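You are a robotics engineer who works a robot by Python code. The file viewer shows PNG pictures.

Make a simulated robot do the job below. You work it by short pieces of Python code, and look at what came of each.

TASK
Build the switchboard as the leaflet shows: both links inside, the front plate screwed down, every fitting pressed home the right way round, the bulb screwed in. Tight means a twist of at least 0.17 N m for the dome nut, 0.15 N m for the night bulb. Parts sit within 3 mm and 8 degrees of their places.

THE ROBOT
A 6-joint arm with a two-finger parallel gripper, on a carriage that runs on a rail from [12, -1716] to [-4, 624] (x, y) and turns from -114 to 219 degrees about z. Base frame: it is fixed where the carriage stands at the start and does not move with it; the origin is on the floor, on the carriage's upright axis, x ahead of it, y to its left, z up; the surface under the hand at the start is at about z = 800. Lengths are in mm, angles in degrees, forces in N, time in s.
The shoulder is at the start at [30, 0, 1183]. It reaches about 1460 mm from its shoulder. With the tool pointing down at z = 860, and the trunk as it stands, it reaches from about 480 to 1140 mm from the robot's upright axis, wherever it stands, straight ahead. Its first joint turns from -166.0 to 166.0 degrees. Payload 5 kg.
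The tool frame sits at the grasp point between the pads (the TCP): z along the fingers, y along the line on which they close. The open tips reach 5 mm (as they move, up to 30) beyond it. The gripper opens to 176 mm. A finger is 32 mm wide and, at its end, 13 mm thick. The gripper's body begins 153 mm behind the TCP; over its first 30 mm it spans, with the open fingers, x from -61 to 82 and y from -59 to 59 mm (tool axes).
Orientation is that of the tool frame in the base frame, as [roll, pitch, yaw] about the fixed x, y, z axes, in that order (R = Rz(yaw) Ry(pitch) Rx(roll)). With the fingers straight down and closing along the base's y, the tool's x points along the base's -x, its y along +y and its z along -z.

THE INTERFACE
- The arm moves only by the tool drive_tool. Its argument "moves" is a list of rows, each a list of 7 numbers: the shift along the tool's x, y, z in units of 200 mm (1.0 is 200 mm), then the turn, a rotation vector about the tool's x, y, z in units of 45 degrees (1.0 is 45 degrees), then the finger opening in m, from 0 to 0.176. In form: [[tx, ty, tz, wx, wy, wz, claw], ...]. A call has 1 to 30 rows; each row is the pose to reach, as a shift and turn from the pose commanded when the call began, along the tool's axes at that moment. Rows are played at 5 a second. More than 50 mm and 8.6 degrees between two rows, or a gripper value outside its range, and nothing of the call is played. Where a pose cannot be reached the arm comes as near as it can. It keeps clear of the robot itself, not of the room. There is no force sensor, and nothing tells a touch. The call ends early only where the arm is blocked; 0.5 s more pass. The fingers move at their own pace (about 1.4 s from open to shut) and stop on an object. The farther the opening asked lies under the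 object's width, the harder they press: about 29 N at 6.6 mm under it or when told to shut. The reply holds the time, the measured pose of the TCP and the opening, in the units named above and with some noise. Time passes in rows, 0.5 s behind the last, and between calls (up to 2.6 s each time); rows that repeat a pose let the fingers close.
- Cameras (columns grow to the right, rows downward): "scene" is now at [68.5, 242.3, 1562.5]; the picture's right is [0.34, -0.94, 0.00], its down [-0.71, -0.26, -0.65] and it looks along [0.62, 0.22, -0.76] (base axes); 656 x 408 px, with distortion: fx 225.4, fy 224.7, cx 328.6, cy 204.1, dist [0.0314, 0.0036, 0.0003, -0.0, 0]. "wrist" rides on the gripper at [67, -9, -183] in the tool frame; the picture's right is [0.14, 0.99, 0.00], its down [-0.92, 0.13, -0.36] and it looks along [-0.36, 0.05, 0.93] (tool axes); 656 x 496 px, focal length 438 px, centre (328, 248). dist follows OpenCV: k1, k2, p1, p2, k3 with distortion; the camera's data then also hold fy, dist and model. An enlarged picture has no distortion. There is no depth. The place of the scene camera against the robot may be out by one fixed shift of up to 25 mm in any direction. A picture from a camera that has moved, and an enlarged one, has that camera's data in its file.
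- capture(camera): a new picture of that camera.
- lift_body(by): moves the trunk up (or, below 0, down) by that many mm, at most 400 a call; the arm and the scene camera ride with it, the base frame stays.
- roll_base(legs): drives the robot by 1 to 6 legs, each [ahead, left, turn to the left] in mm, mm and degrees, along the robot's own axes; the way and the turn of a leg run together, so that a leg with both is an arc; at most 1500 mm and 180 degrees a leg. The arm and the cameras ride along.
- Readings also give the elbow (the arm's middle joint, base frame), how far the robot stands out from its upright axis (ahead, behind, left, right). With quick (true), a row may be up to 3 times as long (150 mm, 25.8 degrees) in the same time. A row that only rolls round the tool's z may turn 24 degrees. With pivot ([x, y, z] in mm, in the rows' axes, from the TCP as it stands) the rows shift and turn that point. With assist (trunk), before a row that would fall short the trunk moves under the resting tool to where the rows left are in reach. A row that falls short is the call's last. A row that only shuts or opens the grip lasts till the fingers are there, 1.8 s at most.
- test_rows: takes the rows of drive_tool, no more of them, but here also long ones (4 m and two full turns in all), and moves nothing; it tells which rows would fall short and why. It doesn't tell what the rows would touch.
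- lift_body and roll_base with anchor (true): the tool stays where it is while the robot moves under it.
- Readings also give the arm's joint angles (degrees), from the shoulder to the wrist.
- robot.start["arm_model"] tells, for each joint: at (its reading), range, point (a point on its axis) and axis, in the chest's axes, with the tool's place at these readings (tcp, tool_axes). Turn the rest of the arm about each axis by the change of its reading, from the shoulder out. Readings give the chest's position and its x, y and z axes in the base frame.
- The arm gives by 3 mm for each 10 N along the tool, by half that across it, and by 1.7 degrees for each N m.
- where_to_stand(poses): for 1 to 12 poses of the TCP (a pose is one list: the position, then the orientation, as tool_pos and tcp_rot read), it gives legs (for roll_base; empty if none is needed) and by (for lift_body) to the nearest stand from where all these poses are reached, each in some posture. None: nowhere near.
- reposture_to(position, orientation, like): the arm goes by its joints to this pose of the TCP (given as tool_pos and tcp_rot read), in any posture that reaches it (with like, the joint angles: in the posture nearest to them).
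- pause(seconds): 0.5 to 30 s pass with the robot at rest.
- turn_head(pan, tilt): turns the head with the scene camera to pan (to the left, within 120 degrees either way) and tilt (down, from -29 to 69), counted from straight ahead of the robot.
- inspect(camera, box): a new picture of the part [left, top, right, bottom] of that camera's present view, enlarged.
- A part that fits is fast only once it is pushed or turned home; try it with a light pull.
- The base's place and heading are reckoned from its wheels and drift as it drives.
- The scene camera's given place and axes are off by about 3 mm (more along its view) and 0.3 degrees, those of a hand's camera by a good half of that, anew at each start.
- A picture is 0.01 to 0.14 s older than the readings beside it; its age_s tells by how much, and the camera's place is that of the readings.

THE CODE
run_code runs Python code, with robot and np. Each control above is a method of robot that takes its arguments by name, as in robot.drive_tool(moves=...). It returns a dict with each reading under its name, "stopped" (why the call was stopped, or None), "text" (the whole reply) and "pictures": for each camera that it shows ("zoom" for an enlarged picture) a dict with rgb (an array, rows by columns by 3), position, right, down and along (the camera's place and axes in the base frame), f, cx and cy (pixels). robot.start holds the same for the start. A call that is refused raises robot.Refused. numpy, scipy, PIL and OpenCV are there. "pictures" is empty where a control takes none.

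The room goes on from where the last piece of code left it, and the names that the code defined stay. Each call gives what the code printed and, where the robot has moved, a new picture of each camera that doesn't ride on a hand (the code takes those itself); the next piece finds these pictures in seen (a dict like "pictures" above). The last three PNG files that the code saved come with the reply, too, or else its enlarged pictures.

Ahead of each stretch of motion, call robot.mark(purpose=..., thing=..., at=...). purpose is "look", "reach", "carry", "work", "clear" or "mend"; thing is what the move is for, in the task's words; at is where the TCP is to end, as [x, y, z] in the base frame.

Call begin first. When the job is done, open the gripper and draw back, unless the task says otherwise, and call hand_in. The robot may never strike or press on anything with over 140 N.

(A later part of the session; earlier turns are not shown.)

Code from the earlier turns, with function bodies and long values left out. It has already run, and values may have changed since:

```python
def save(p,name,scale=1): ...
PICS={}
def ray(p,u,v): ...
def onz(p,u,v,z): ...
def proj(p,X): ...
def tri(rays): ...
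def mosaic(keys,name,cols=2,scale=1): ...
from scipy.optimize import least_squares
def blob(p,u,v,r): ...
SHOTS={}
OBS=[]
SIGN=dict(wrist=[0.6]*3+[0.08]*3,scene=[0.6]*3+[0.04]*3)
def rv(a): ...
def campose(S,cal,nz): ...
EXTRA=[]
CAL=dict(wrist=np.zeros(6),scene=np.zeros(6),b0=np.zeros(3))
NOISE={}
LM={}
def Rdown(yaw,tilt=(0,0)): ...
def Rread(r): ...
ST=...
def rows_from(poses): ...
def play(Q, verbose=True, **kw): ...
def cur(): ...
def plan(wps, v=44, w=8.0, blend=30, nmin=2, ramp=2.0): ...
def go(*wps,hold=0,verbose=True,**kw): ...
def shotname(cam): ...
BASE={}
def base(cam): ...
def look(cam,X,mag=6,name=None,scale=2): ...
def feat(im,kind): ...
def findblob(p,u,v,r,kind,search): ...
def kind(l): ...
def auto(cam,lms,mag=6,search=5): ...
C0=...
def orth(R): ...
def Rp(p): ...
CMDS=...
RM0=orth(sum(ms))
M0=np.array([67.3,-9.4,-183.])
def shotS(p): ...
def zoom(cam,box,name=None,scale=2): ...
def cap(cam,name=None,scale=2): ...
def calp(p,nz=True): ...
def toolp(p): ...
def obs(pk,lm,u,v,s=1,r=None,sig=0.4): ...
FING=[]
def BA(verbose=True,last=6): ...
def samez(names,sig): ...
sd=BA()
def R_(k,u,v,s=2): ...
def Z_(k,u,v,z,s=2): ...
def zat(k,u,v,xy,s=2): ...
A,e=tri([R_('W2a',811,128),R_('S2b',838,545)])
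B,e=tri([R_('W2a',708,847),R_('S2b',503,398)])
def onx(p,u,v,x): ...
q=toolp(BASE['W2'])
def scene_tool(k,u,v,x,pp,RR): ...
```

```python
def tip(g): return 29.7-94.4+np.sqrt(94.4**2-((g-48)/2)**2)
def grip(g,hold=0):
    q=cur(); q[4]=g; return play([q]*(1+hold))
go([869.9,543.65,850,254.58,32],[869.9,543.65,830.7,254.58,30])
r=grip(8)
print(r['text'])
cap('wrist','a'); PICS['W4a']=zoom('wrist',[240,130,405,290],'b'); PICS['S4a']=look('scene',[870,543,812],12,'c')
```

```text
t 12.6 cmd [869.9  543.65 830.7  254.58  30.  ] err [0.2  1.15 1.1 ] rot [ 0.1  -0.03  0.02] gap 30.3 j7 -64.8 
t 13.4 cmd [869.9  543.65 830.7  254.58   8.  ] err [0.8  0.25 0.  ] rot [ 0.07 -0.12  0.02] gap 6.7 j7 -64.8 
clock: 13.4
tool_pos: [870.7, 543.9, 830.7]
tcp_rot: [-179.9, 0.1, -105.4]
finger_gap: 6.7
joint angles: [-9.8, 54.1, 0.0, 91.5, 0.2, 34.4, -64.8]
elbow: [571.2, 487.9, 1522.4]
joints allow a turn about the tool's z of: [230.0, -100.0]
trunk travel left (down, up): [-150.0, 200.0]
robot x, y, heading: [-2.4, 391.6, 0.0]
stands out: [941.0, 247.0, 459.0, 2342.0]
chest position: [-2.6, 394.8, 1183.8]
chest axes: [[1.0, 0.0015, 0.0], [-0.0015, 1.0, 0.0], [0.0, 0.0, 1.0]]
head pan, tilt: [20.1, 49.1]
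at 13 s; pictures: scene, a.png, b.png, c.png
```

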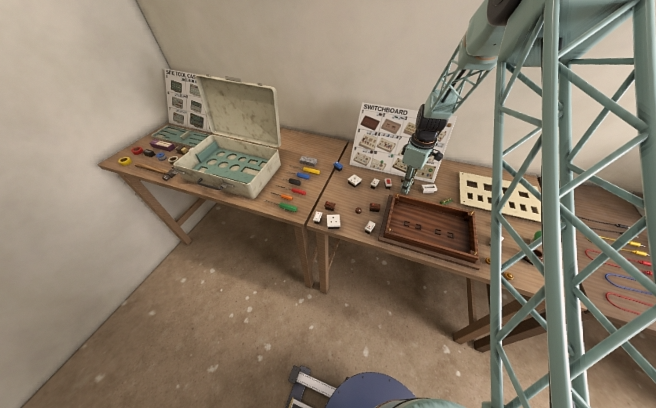

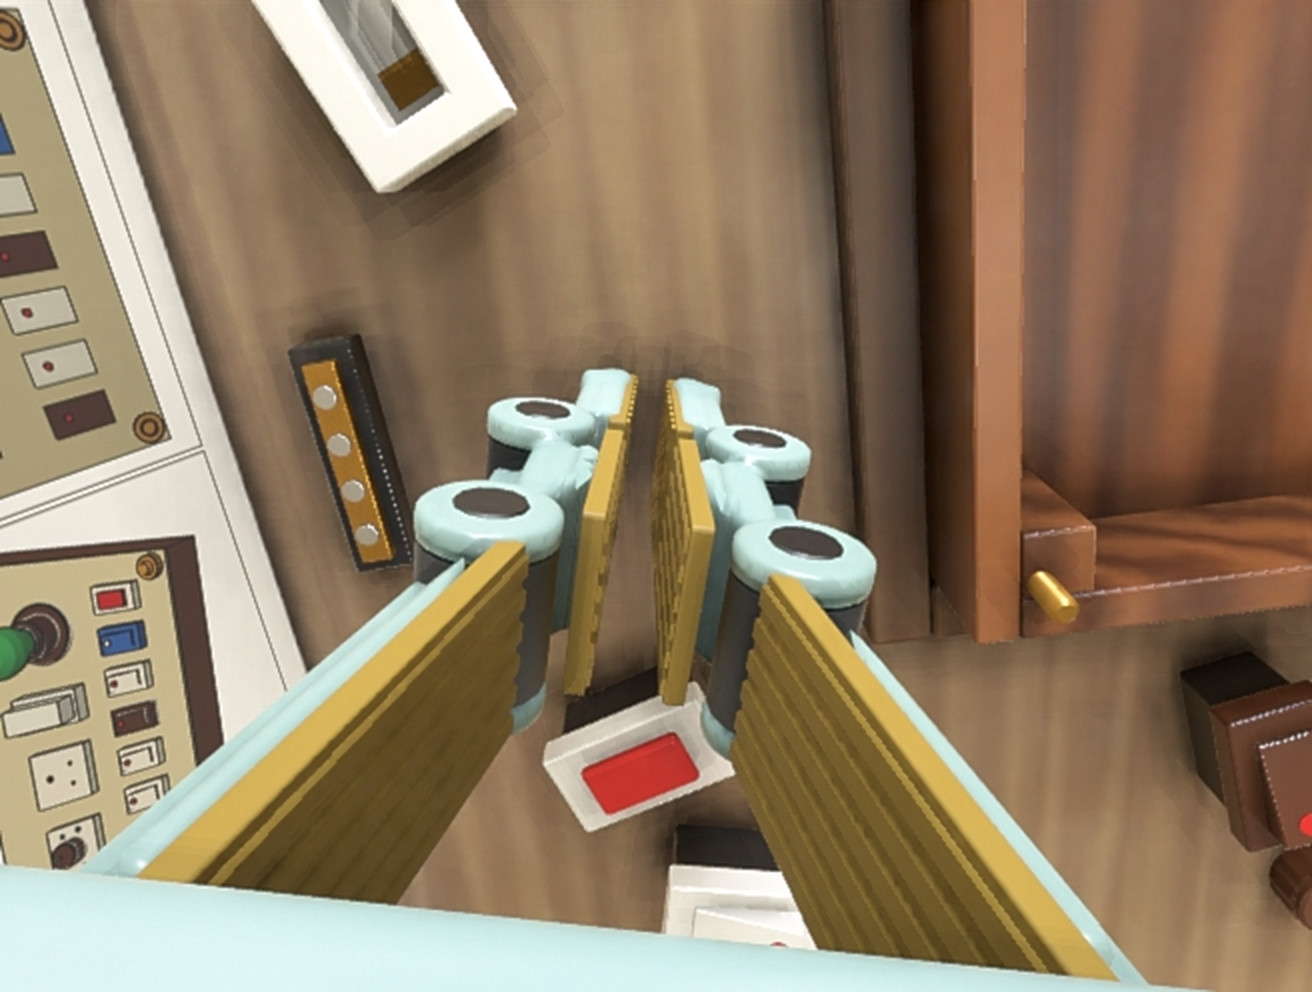

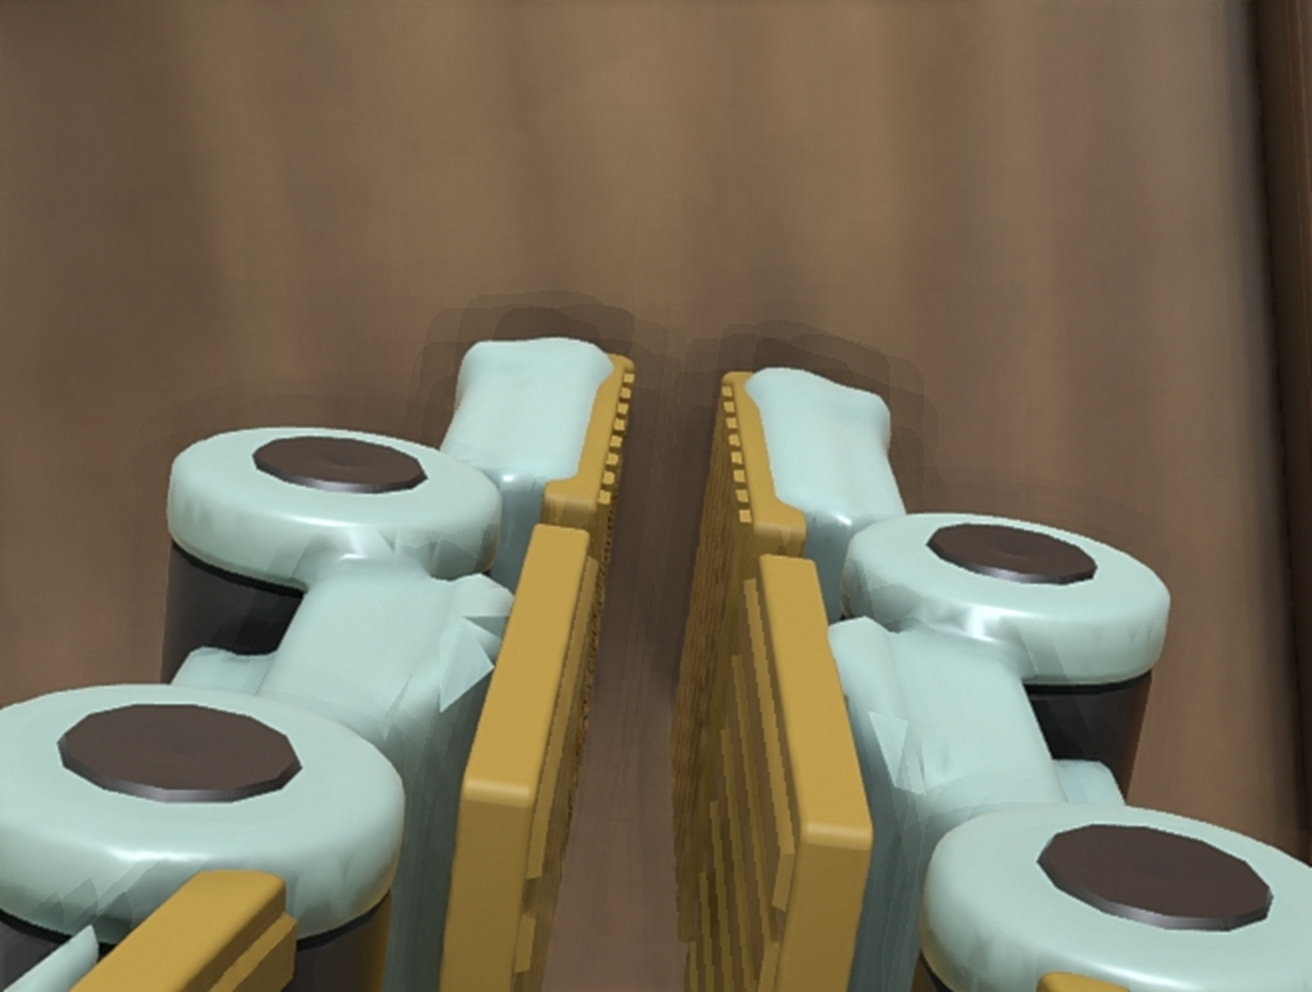

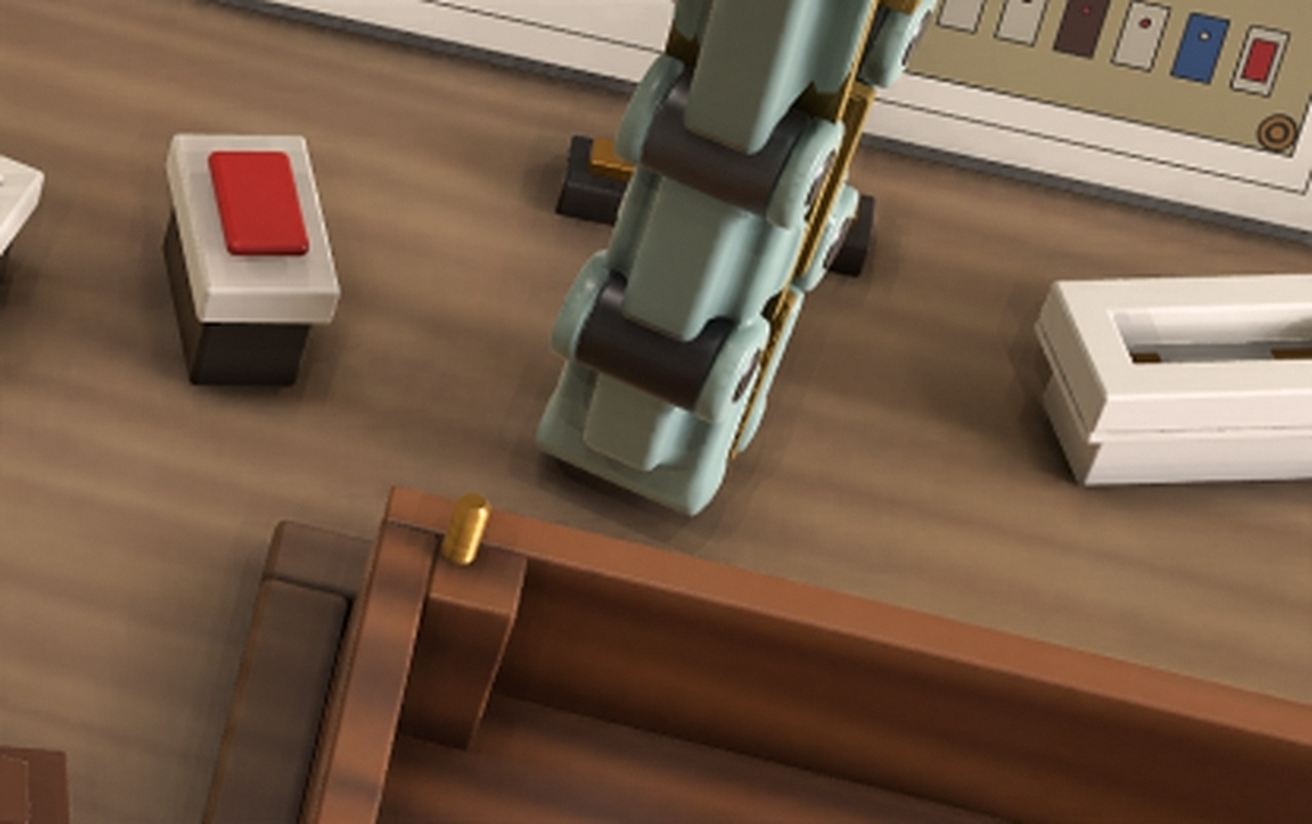

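```python
PICS['W4b']=zoom('wrist',[100,160,270,290],'a')
PICS['W4c']=zoom('wrist',[470,240,580,323]); PICS['W4d']=zoom('wrist',[255,330,375,420]); PICS['W4e']=zoom('wrist',[150,15,270,105]); PICS['W4f']=zoom('wrist',[275,170,385,253])
mosaic(['W4c','W4d','W4e','W4f'],'b')
PICS['S4b']=zoom('scene',[345,97,465,200],'c')
```

```text
at 13 s; pictures: a.png, b.png, c.png
```

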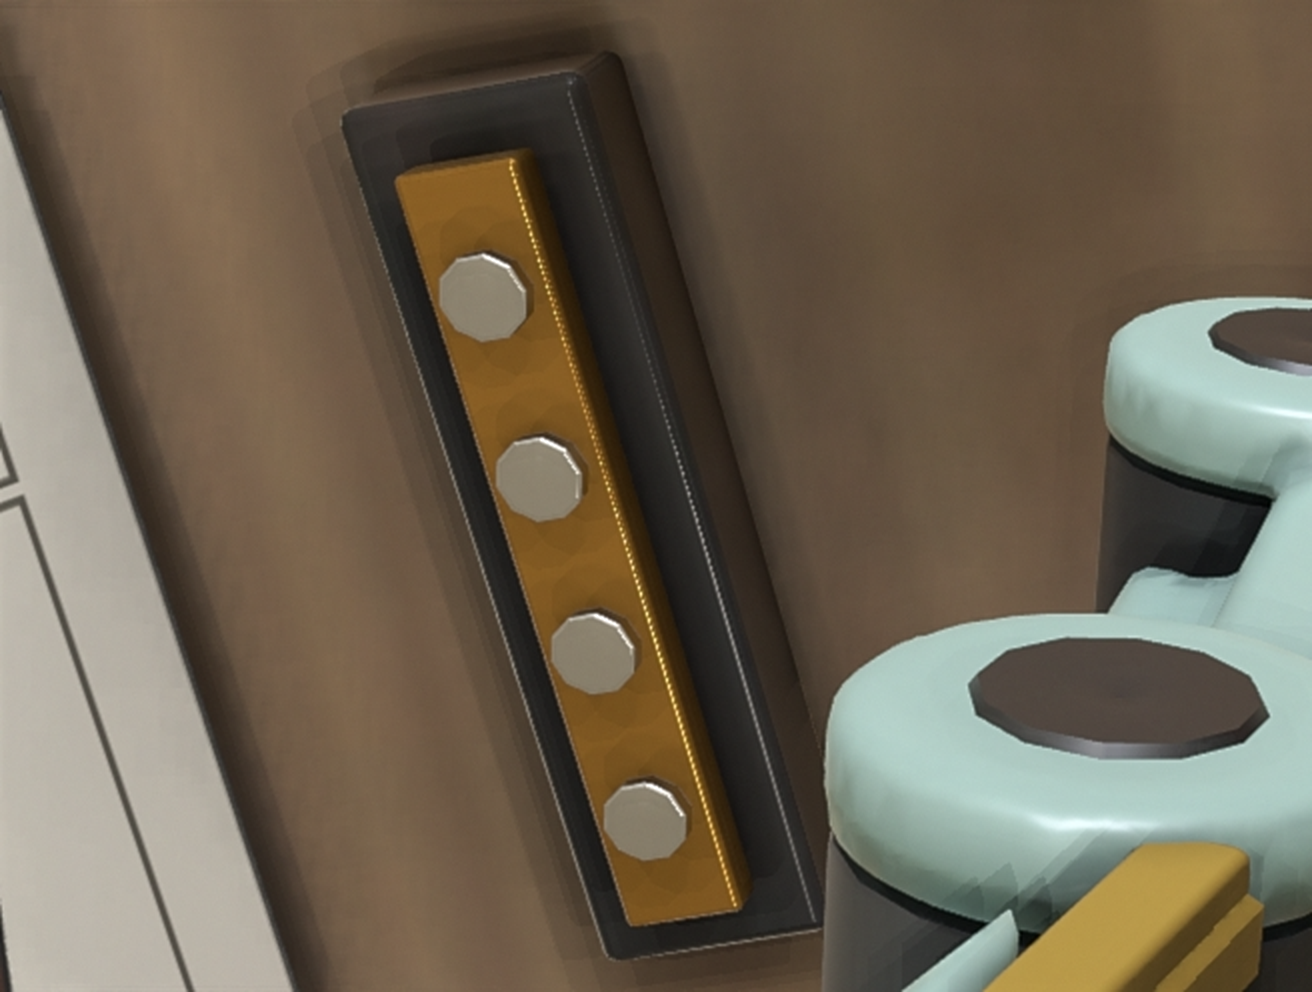

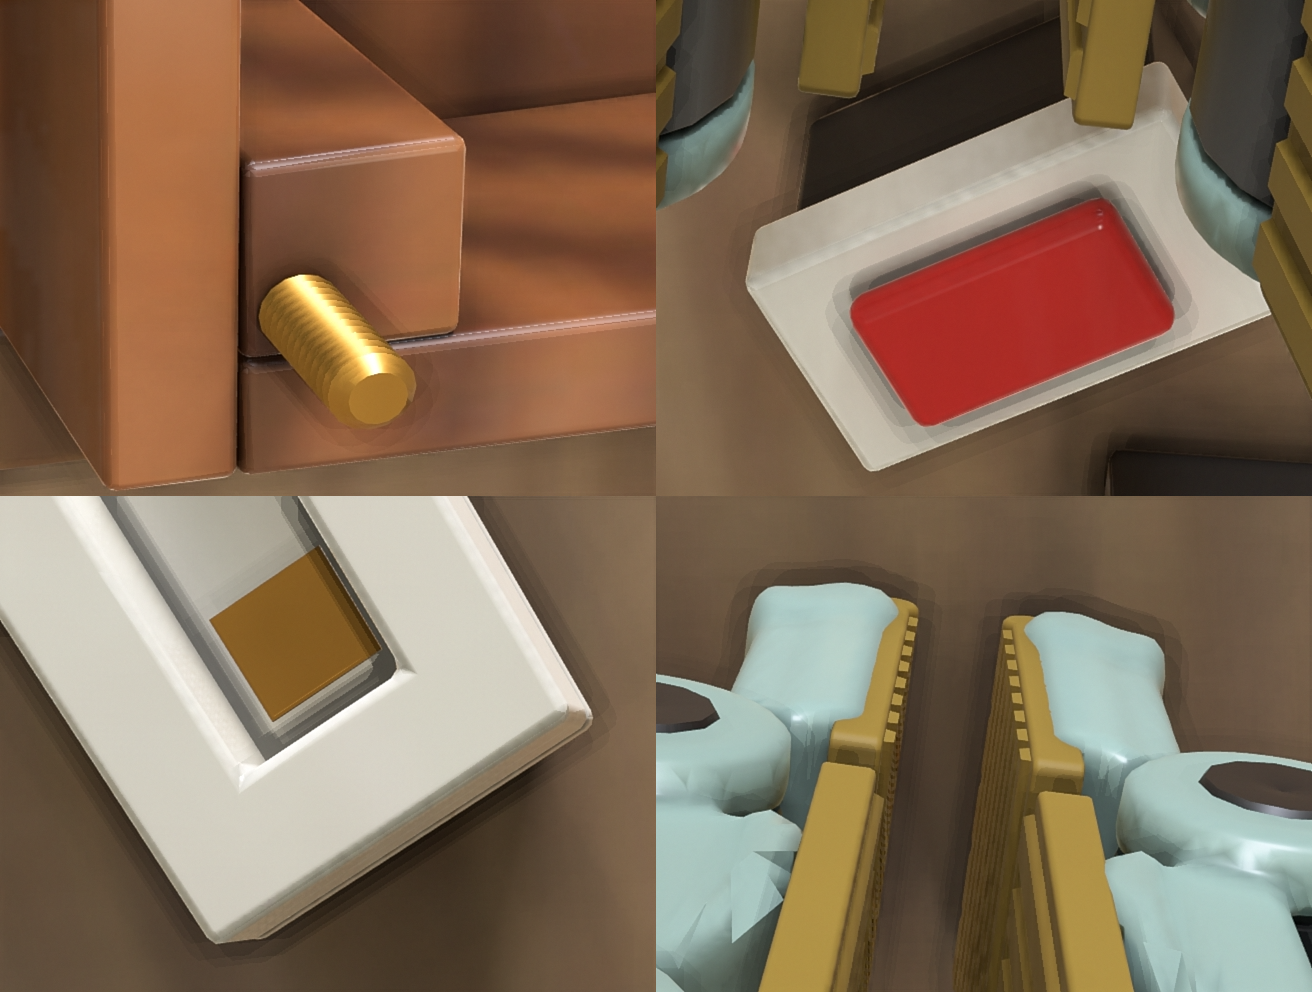

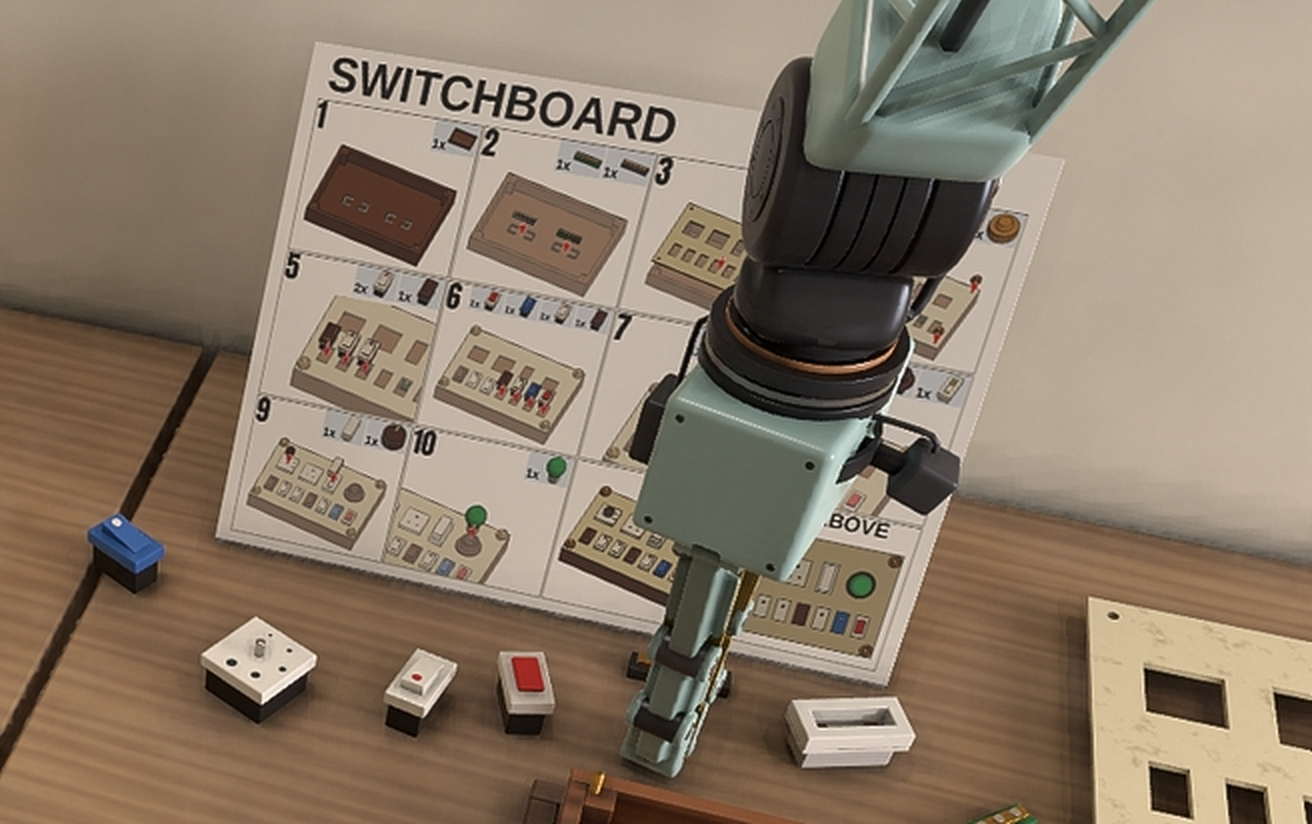

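```python
sc=[(645,820),(593,653),(540,478),(483,297)]
P=np.array([Z_('W4b',u,v,811.15) for u,v in sc]); print(P,np.linalg.norm(np.diff(P,axis=0),axis=1),P.mean(0),np.degrees(np.arctan2(*(P[0]-P[3])[[1,0]])))
print('stud',Z_('W4c',379,399,855.1,1),LM['sFL'])
for a,b in [((316,42),(213,24)),((215,537),(201,150)),((888,684),(357,187)),((1066,158),(386,49))]:
    print('leaf',tri([R_('S4b',*a),R_('s0',*b,s=1)]))
print('leaf foot',Z_('W4b',0,95,799),Z_('W4b',297,990,799),Z_('W4b',0,95,803))
q=toolp(PICS['W4f'])
for u,v in [(919-656,603-496),(1003-656,618-496)]: print('tip',onx(q,u,v,15.8))
q=toolp(PICS['W2a'])
for u,v in [(488,233.5),(195.7,193)]: print('tip36',onx(q,u,v,15.8))
# finger body outer corner seen in both cameras
print(tri([R_('W4f',1163-656,645-496,1),R_('S4a',697,512)]))
print(tri([R_('W4a',1011,554),R_('S4a',745,377)]),ST['p'])
```

```text
[[942.02 556.91 811.15]
 [942.4  544.95 811.15]
 [942.7  532.93 811.15]
 [943.13 520.96 811.15]] [11.96 12.03 11.97] [942.56 538.94 811.15] 91.77324768997255
stud [786.41 575.75 855.1 ] [786.6  575.87 855.14]
leaf (array([1120.1 ,  840.98, 1061.28]), [1.7734239607663302, 1.7734239607661022])
leaf (array([971.99, 841.24, 801.36]), [0.655197127278551, 0.6551971272782311])
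leaf (array([969.04, 420.76, 802.96]), [4.128410590226357, 4.128410590226438])
leaf (array([1124.45,  421.63, 1063.15]), [0.015167282264456032, 0.01516728226438703])
leaf foot [975.59 506.37 799.  ] [975.06 571.27 799.  ] [973.39 505.85 803.  ]
tip [15.8  -3.52 28.22]
tip [15.8   3.44 26.95]
tip36 [15.8  18.18 28.07]
tip36 [ 15.8  -18.29  28.57]
(array([849.74, 532.42, 806.85]), [0.07601099505670736, 0.07601099505667668])
(array([844.69, 533.13, 847.12]), [0.23591932010982705, 0.23591932010982747]) [869.9  543.65 830.7 ]
at 13 s; pictures: none, as the robot has not moved
```

```python
def xh(yaw): return np.array([np.cos(np.radians(yaw)),np.sin(np.radians(yaw)),0])
def yh(yaw): return np.array([np.sin(np.radians(yaw)),-np.cos(np.radians(yaw)),0])
def lean(yaw,a): return list(a*yh(yaw)[:2])
yaw=271.77; c=np.array([942.56,538.94,0])+1.3*xh(yaw); T=lean(yaw,12)
print(Rdown(yaw,T))
robot.mark(purpose='mend',thing='black link',at=[c[0],c[1],830.8])
go([871,543.5,866,258,14,-2,0],[c[0],c[1],866,yaw,26,*T],[c[0],c[1],830.8,yaw,26,*T],v=30,blend=18)
PICS['W5a']=zoom('wrist',[240,120,405,290],'a')
r=grip(12.5)
PICS['W6a']=zoom('wrist',[240,120,405,290],'b'); PICS['S6a']=look('scene',[942,539,812],12,'c')
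```

```text
[[ 0.03 -1.    0.01]
 [-0.98 -0.03 -0.21]
 [ 0.21  0.   -0.98]]
t 15.1 cmd [942.6  537.64 830.8  271.77  26.  ] err [-1.6  -0.04  1.2 ] rot [-0.2   0.09 -0.19] gap 25.9 j7 -67.0 
t 15.9 cmd [942.6  537.64 830.8  271.77  12.5 ] err [-1.3  -0.24  1.  ] rot [-0.2  -0.1   0.05] gap 16.0 j7 -66.9
at 16 s; pictures: scene, a.png, b.png, c.png
```

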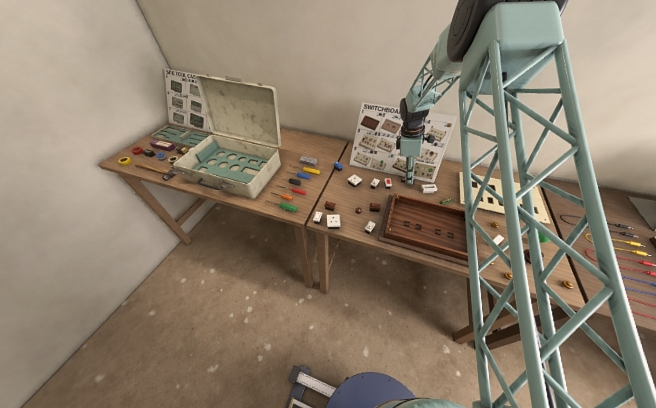

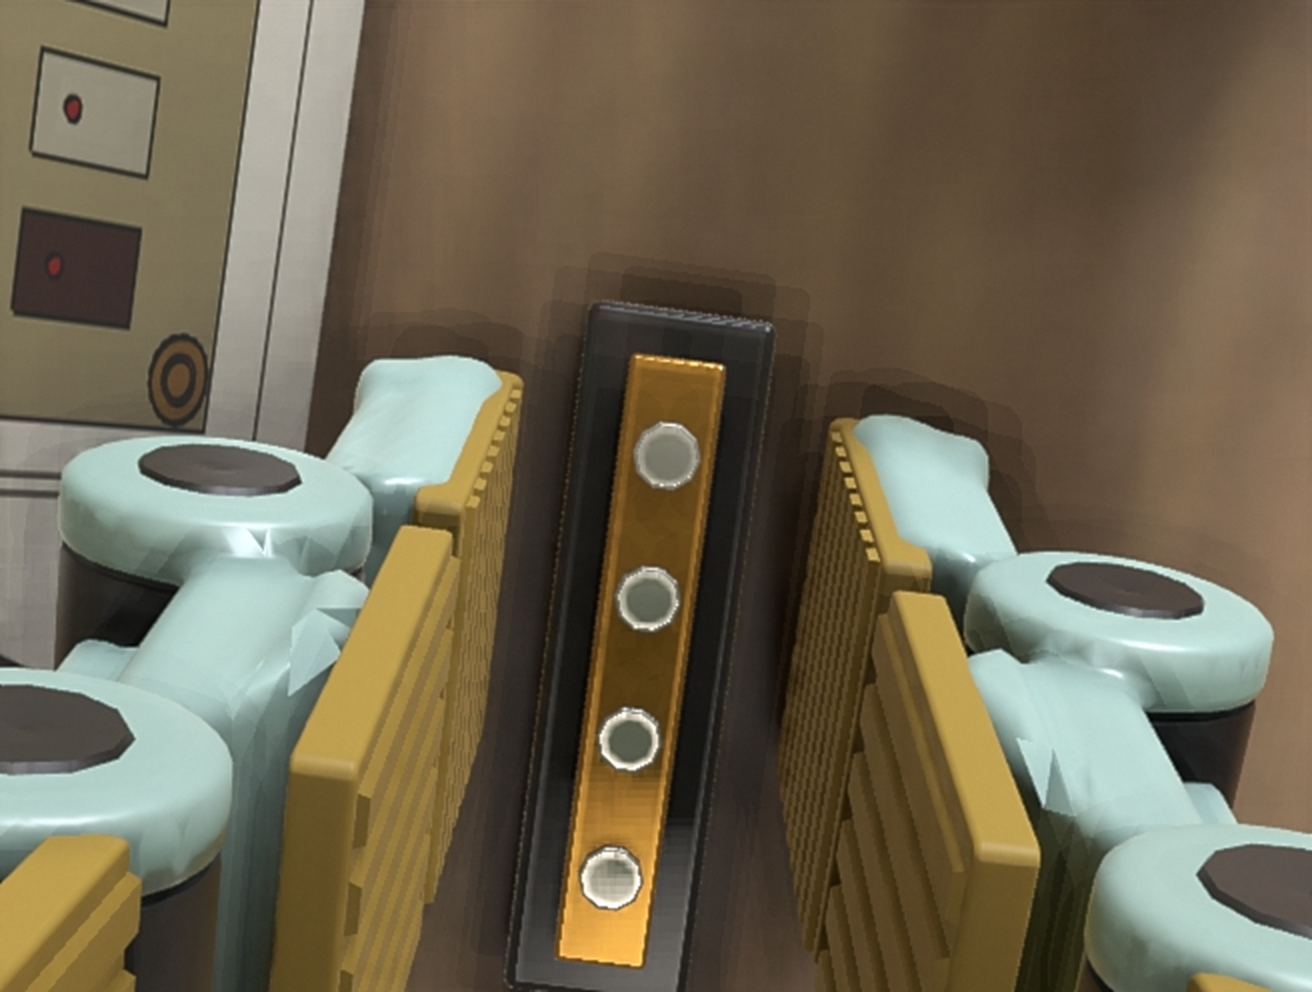

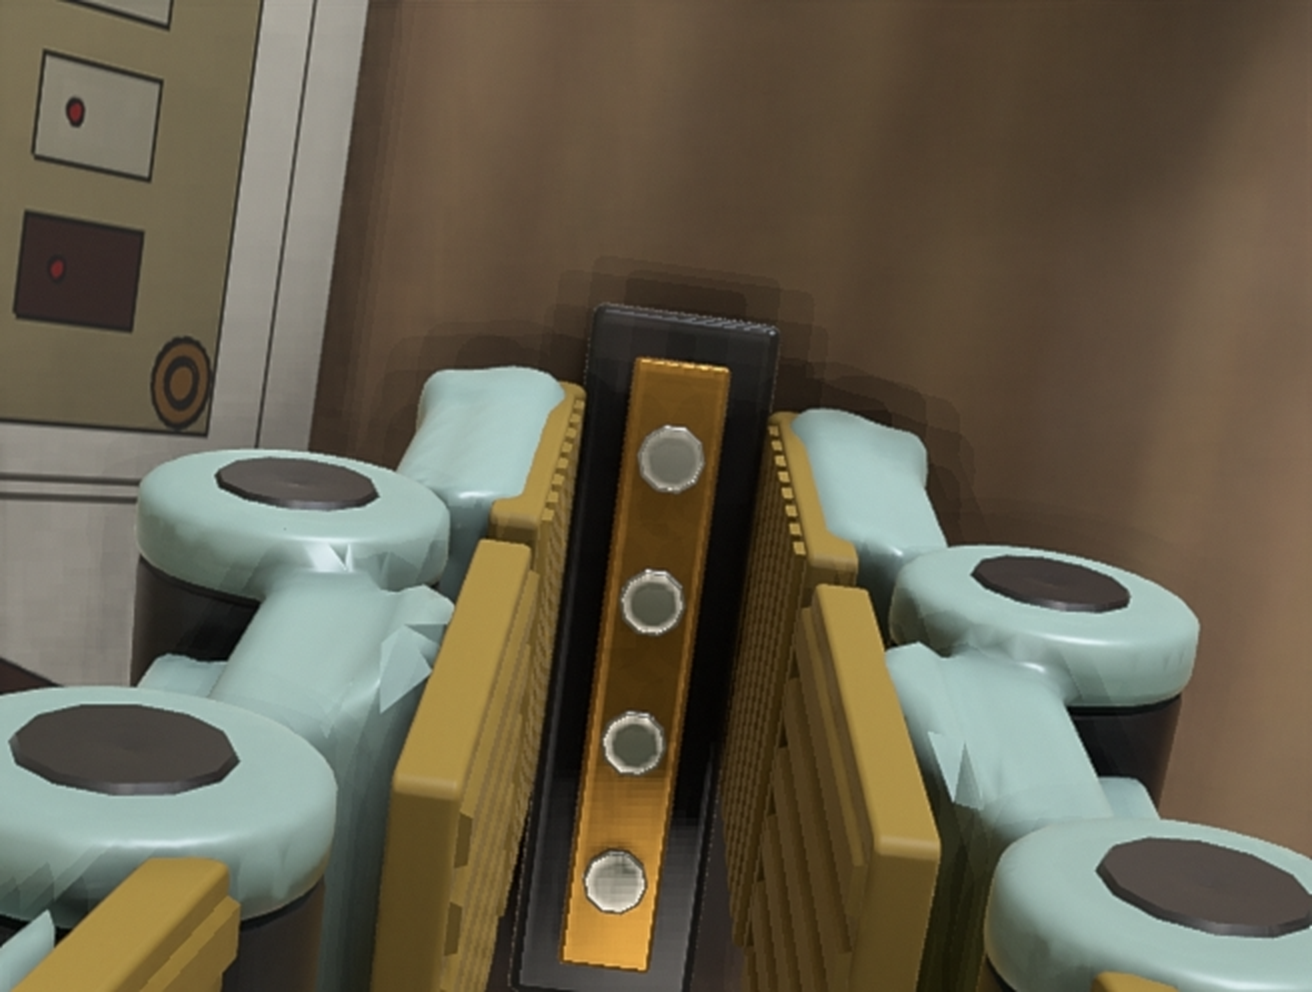

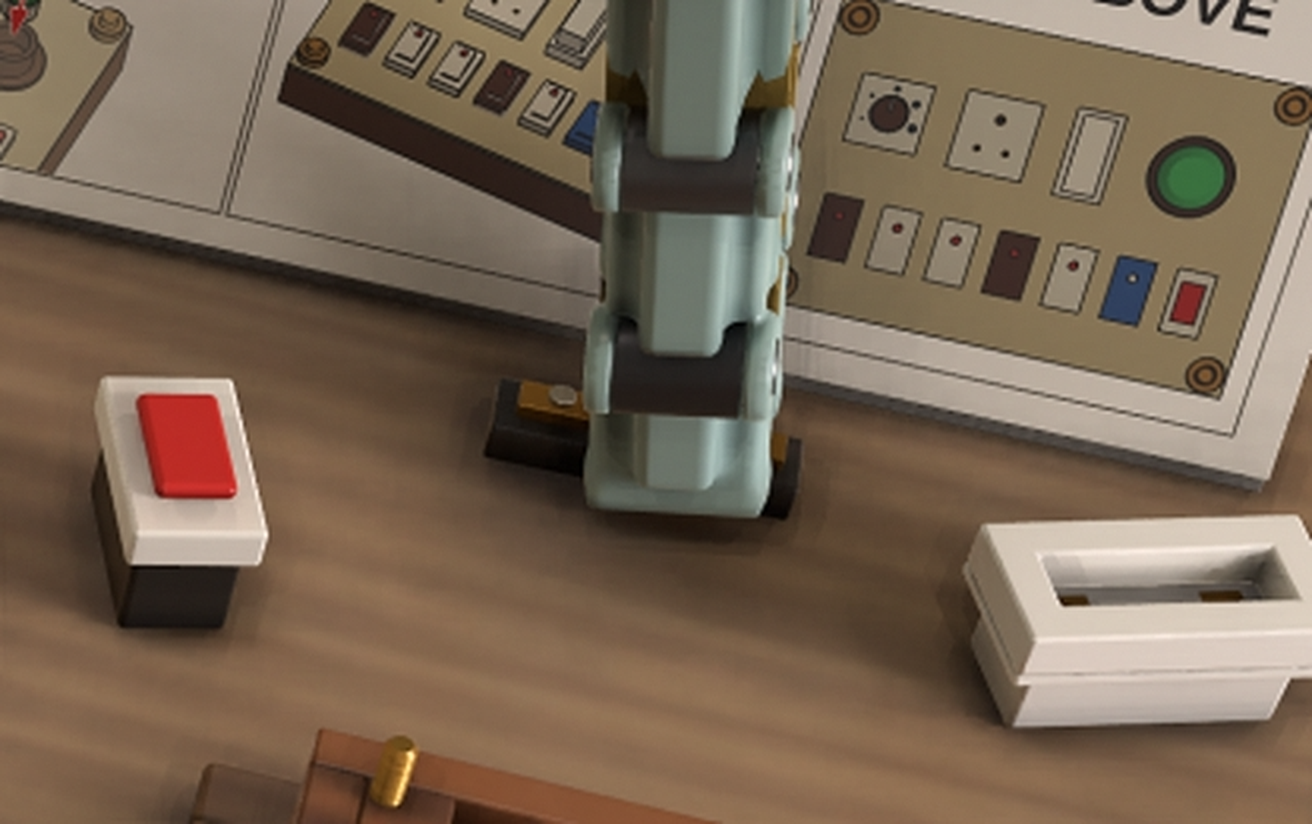

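```python
BOXYAW=0.42
cB=np.mean([LM[k] for k in('cBLf','cBLn','cBRf','cBRn')],0); cG=np.mean([LM[k] for k in('cGLf','cGLn','cGRf','cGRn')],0); print(cB,cG)
yaw=270+BOXYAW; c=cB+1.3*xh(yaw); T=lean(yaw,12)
robot.mark(purpose='carry',thing='black link',at=[c[0],c[1],838.5])
go([938,537,897],[c[0],c[1],897,yaw,12.5,*T],[c[0],c[1],847.5,yaw,12.5,*T])
cap('wrist','a'); PICS['W7a']=zoom('wrist',[240,140,405,310],'b'); PICS['S7a']=look('scene',[680,488,815],12,'c')
```

```text
[679.36 488.79 810.4 ] [680.17 369.14 810.41]
t 18.6 cmd [679.37 487.49 847.5  270.42  12.5 ] err [-0.27  0.11  0.8 ] rot [0.1  0.2  0.04] gap 16.0 j7 -47.5
at 19 s; pictures: scene, a.png, b.png, c.png
```

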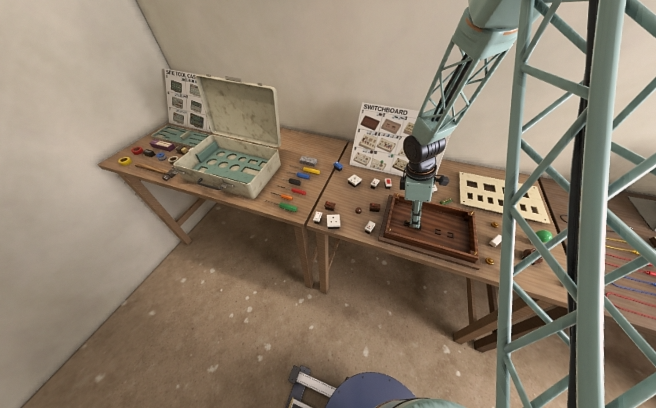

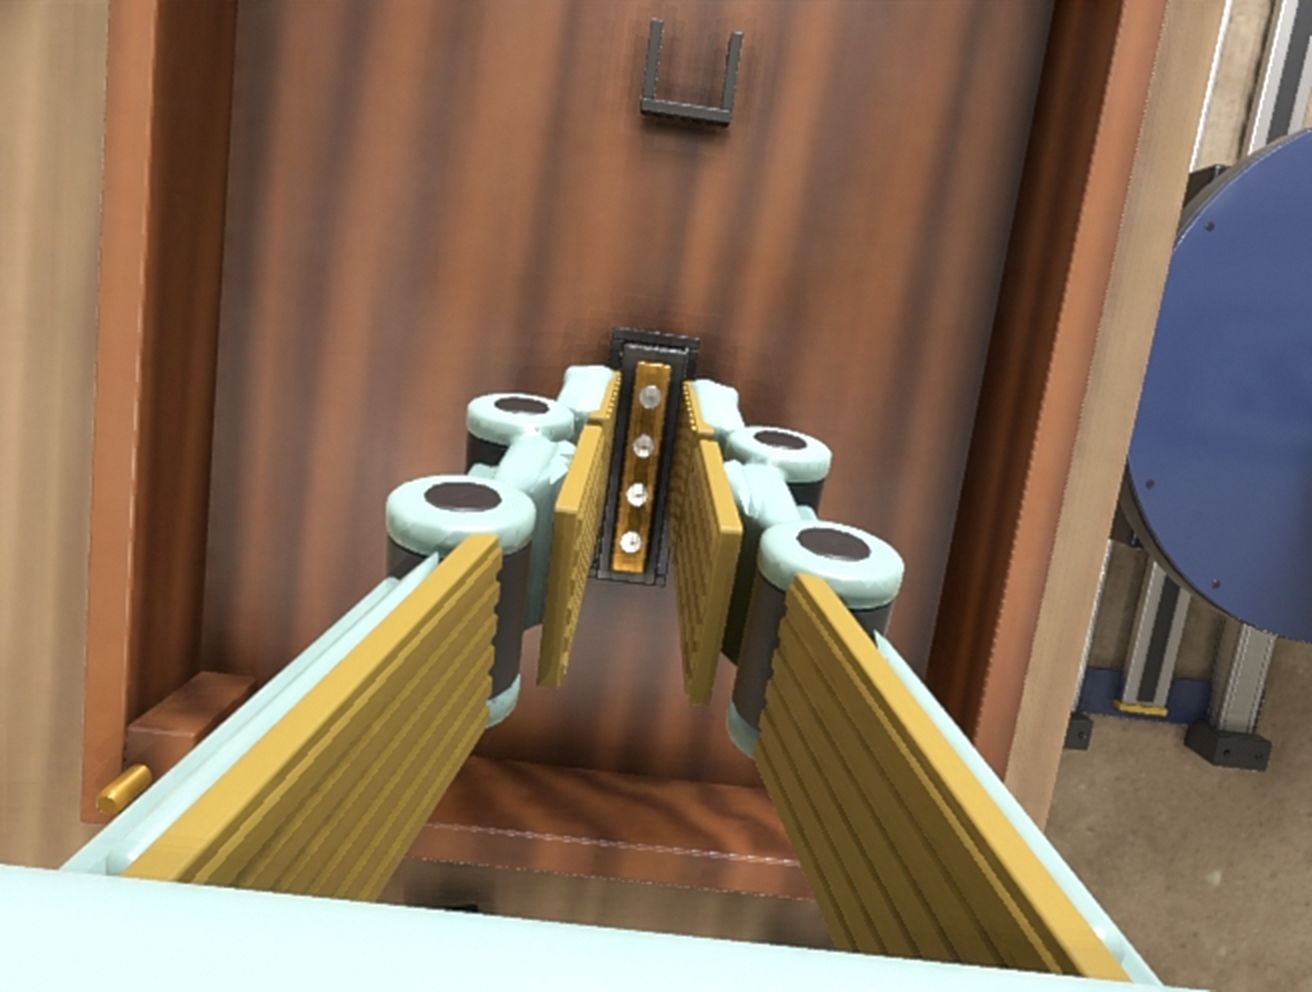

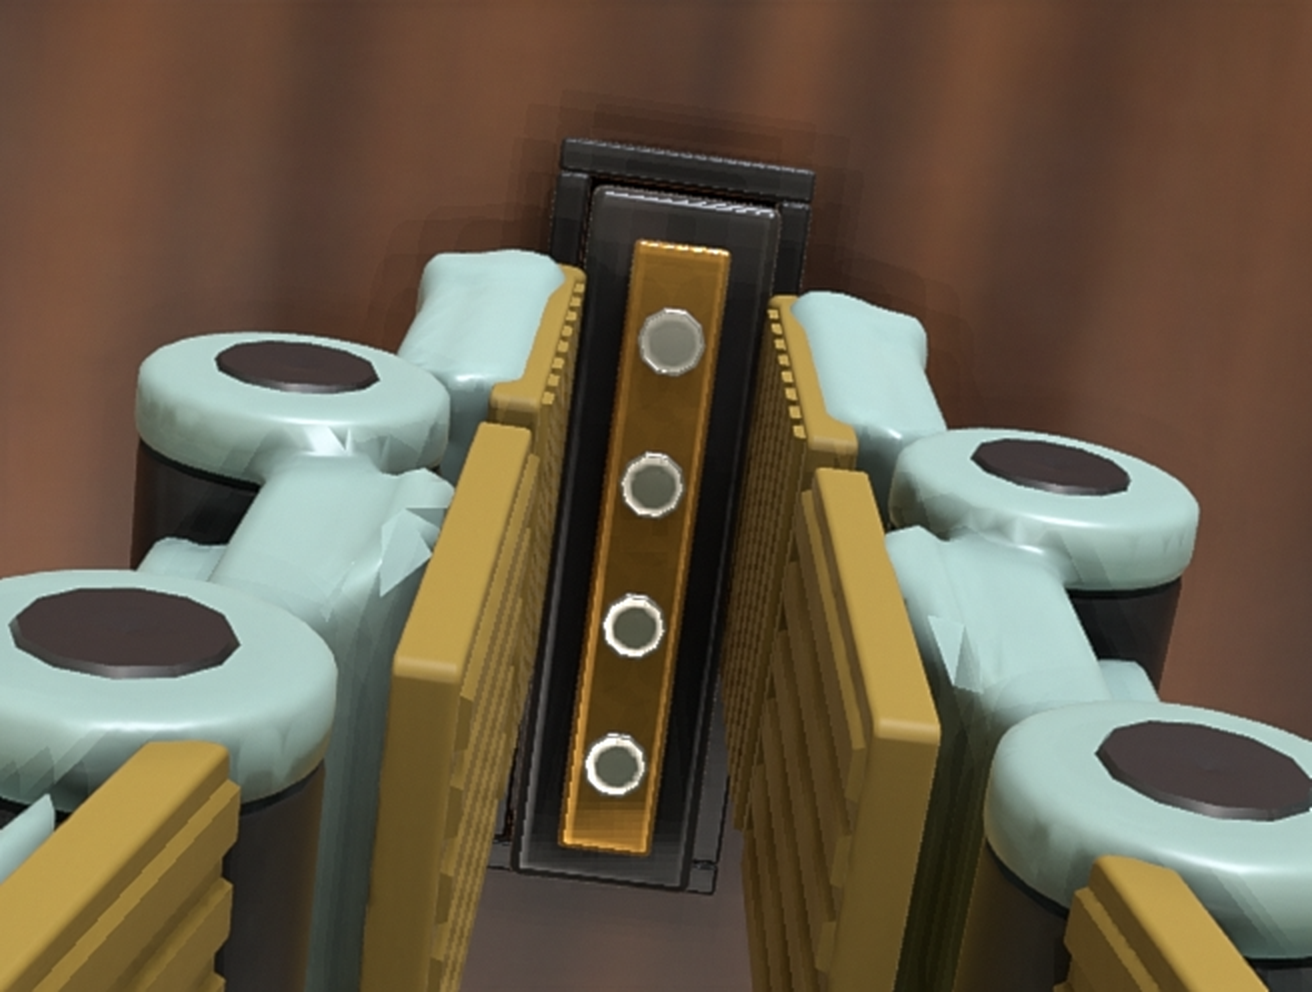

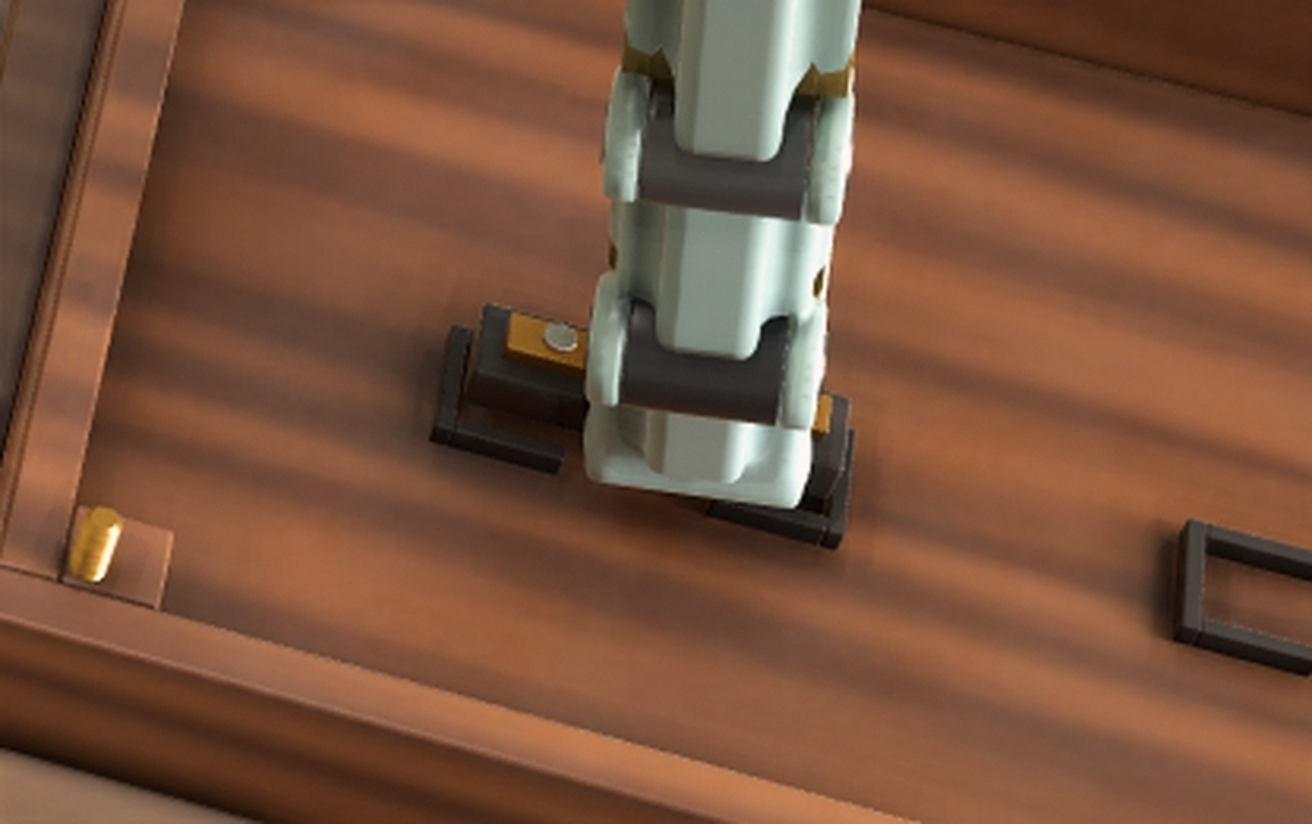

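```python
P=np.array([Z_('W7a',u,v,827.85) for u,v in [(671,342),(652,485),(633.5,625),(615,764)]]); print(P,np.linalg.norm(np.diff(P,axis=0),axis=1),P.mean(0),np.degrees(np.arctan2(*(P[3]-P[0])[[1,0]])))
C=np.array([Z_('W7a',u,v,810.4) for u,v in [(563,138),(816,171),(714,894)]]); print(C,(C[0]+C[2])/2,np.degrees(np.arctan2(*(C[2]-C[1])[[1,0]])),np.linalg.norm(C[0]-C[1]),np.linalg.norm(C[2]-C[1]))
print('inner',[Z_('W7a',u,v,810.4) for u,v in [(592,174),(781,201),(688,862)]])
print('body',[Z_('W7a',u,v,823.2) for u,v in [(595,188),(780,211),(686,890),(513,871)]])
```

```text
[[679.53 470.76 827.85]
 [679.44 482.71 827.85]
 [679.34 494.61 827.85]
 [679.25 506.64 827.85]] [11.95 11.9  12.03] [679.39 488.68 827.85] 90.43555864939168
[[690.98 455.19 810.4 ]
 [668.46 454.87 810.4 ]
 [668.02 521.34 810.4 ]] [679.5  488.27 810.4 ] 90.38061995772145 22.526957745846644 66.47386419440323
inner [array([688.04, 457.93, 810.4 ]), array([671.15, 457.9 , 810.4 ]), array([670.83, 518.65, 810.4 ])]
body [array([687.47, 459.2 , 823.2 ]), array([671.89, 458.9 , 823.2 ]), array([671.45, 517.94, 823.2 ]), array([686.62, 518.27, 823.2 ])]
at 19 s; pictures: none, as the robot has not moved
```

```python
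p=ST['p']+[0.1,-0.35,0]
robot.mark(purpose='work',thing='black link',at=[p[0],p[1],835.3])
go([p[0],p[1],844.5],[p[0],p[1],835.3],v=4,blend=1)
PICS['W8a']=zoom('wrist',[240,140,405,310],'b'); PICS['S8a']=look('scene',[680,488,815],12,'c')
```

```text
t 20.0 cmd [679.47 487.14 835.3  270.42  12.5 ] err [-0.57 -0.74  4.7 ] rot [-0.2  -0.   -0.02] gap 16.0 j7 -45.7
at 20 s; pictures: scene, b.png, c.png
```

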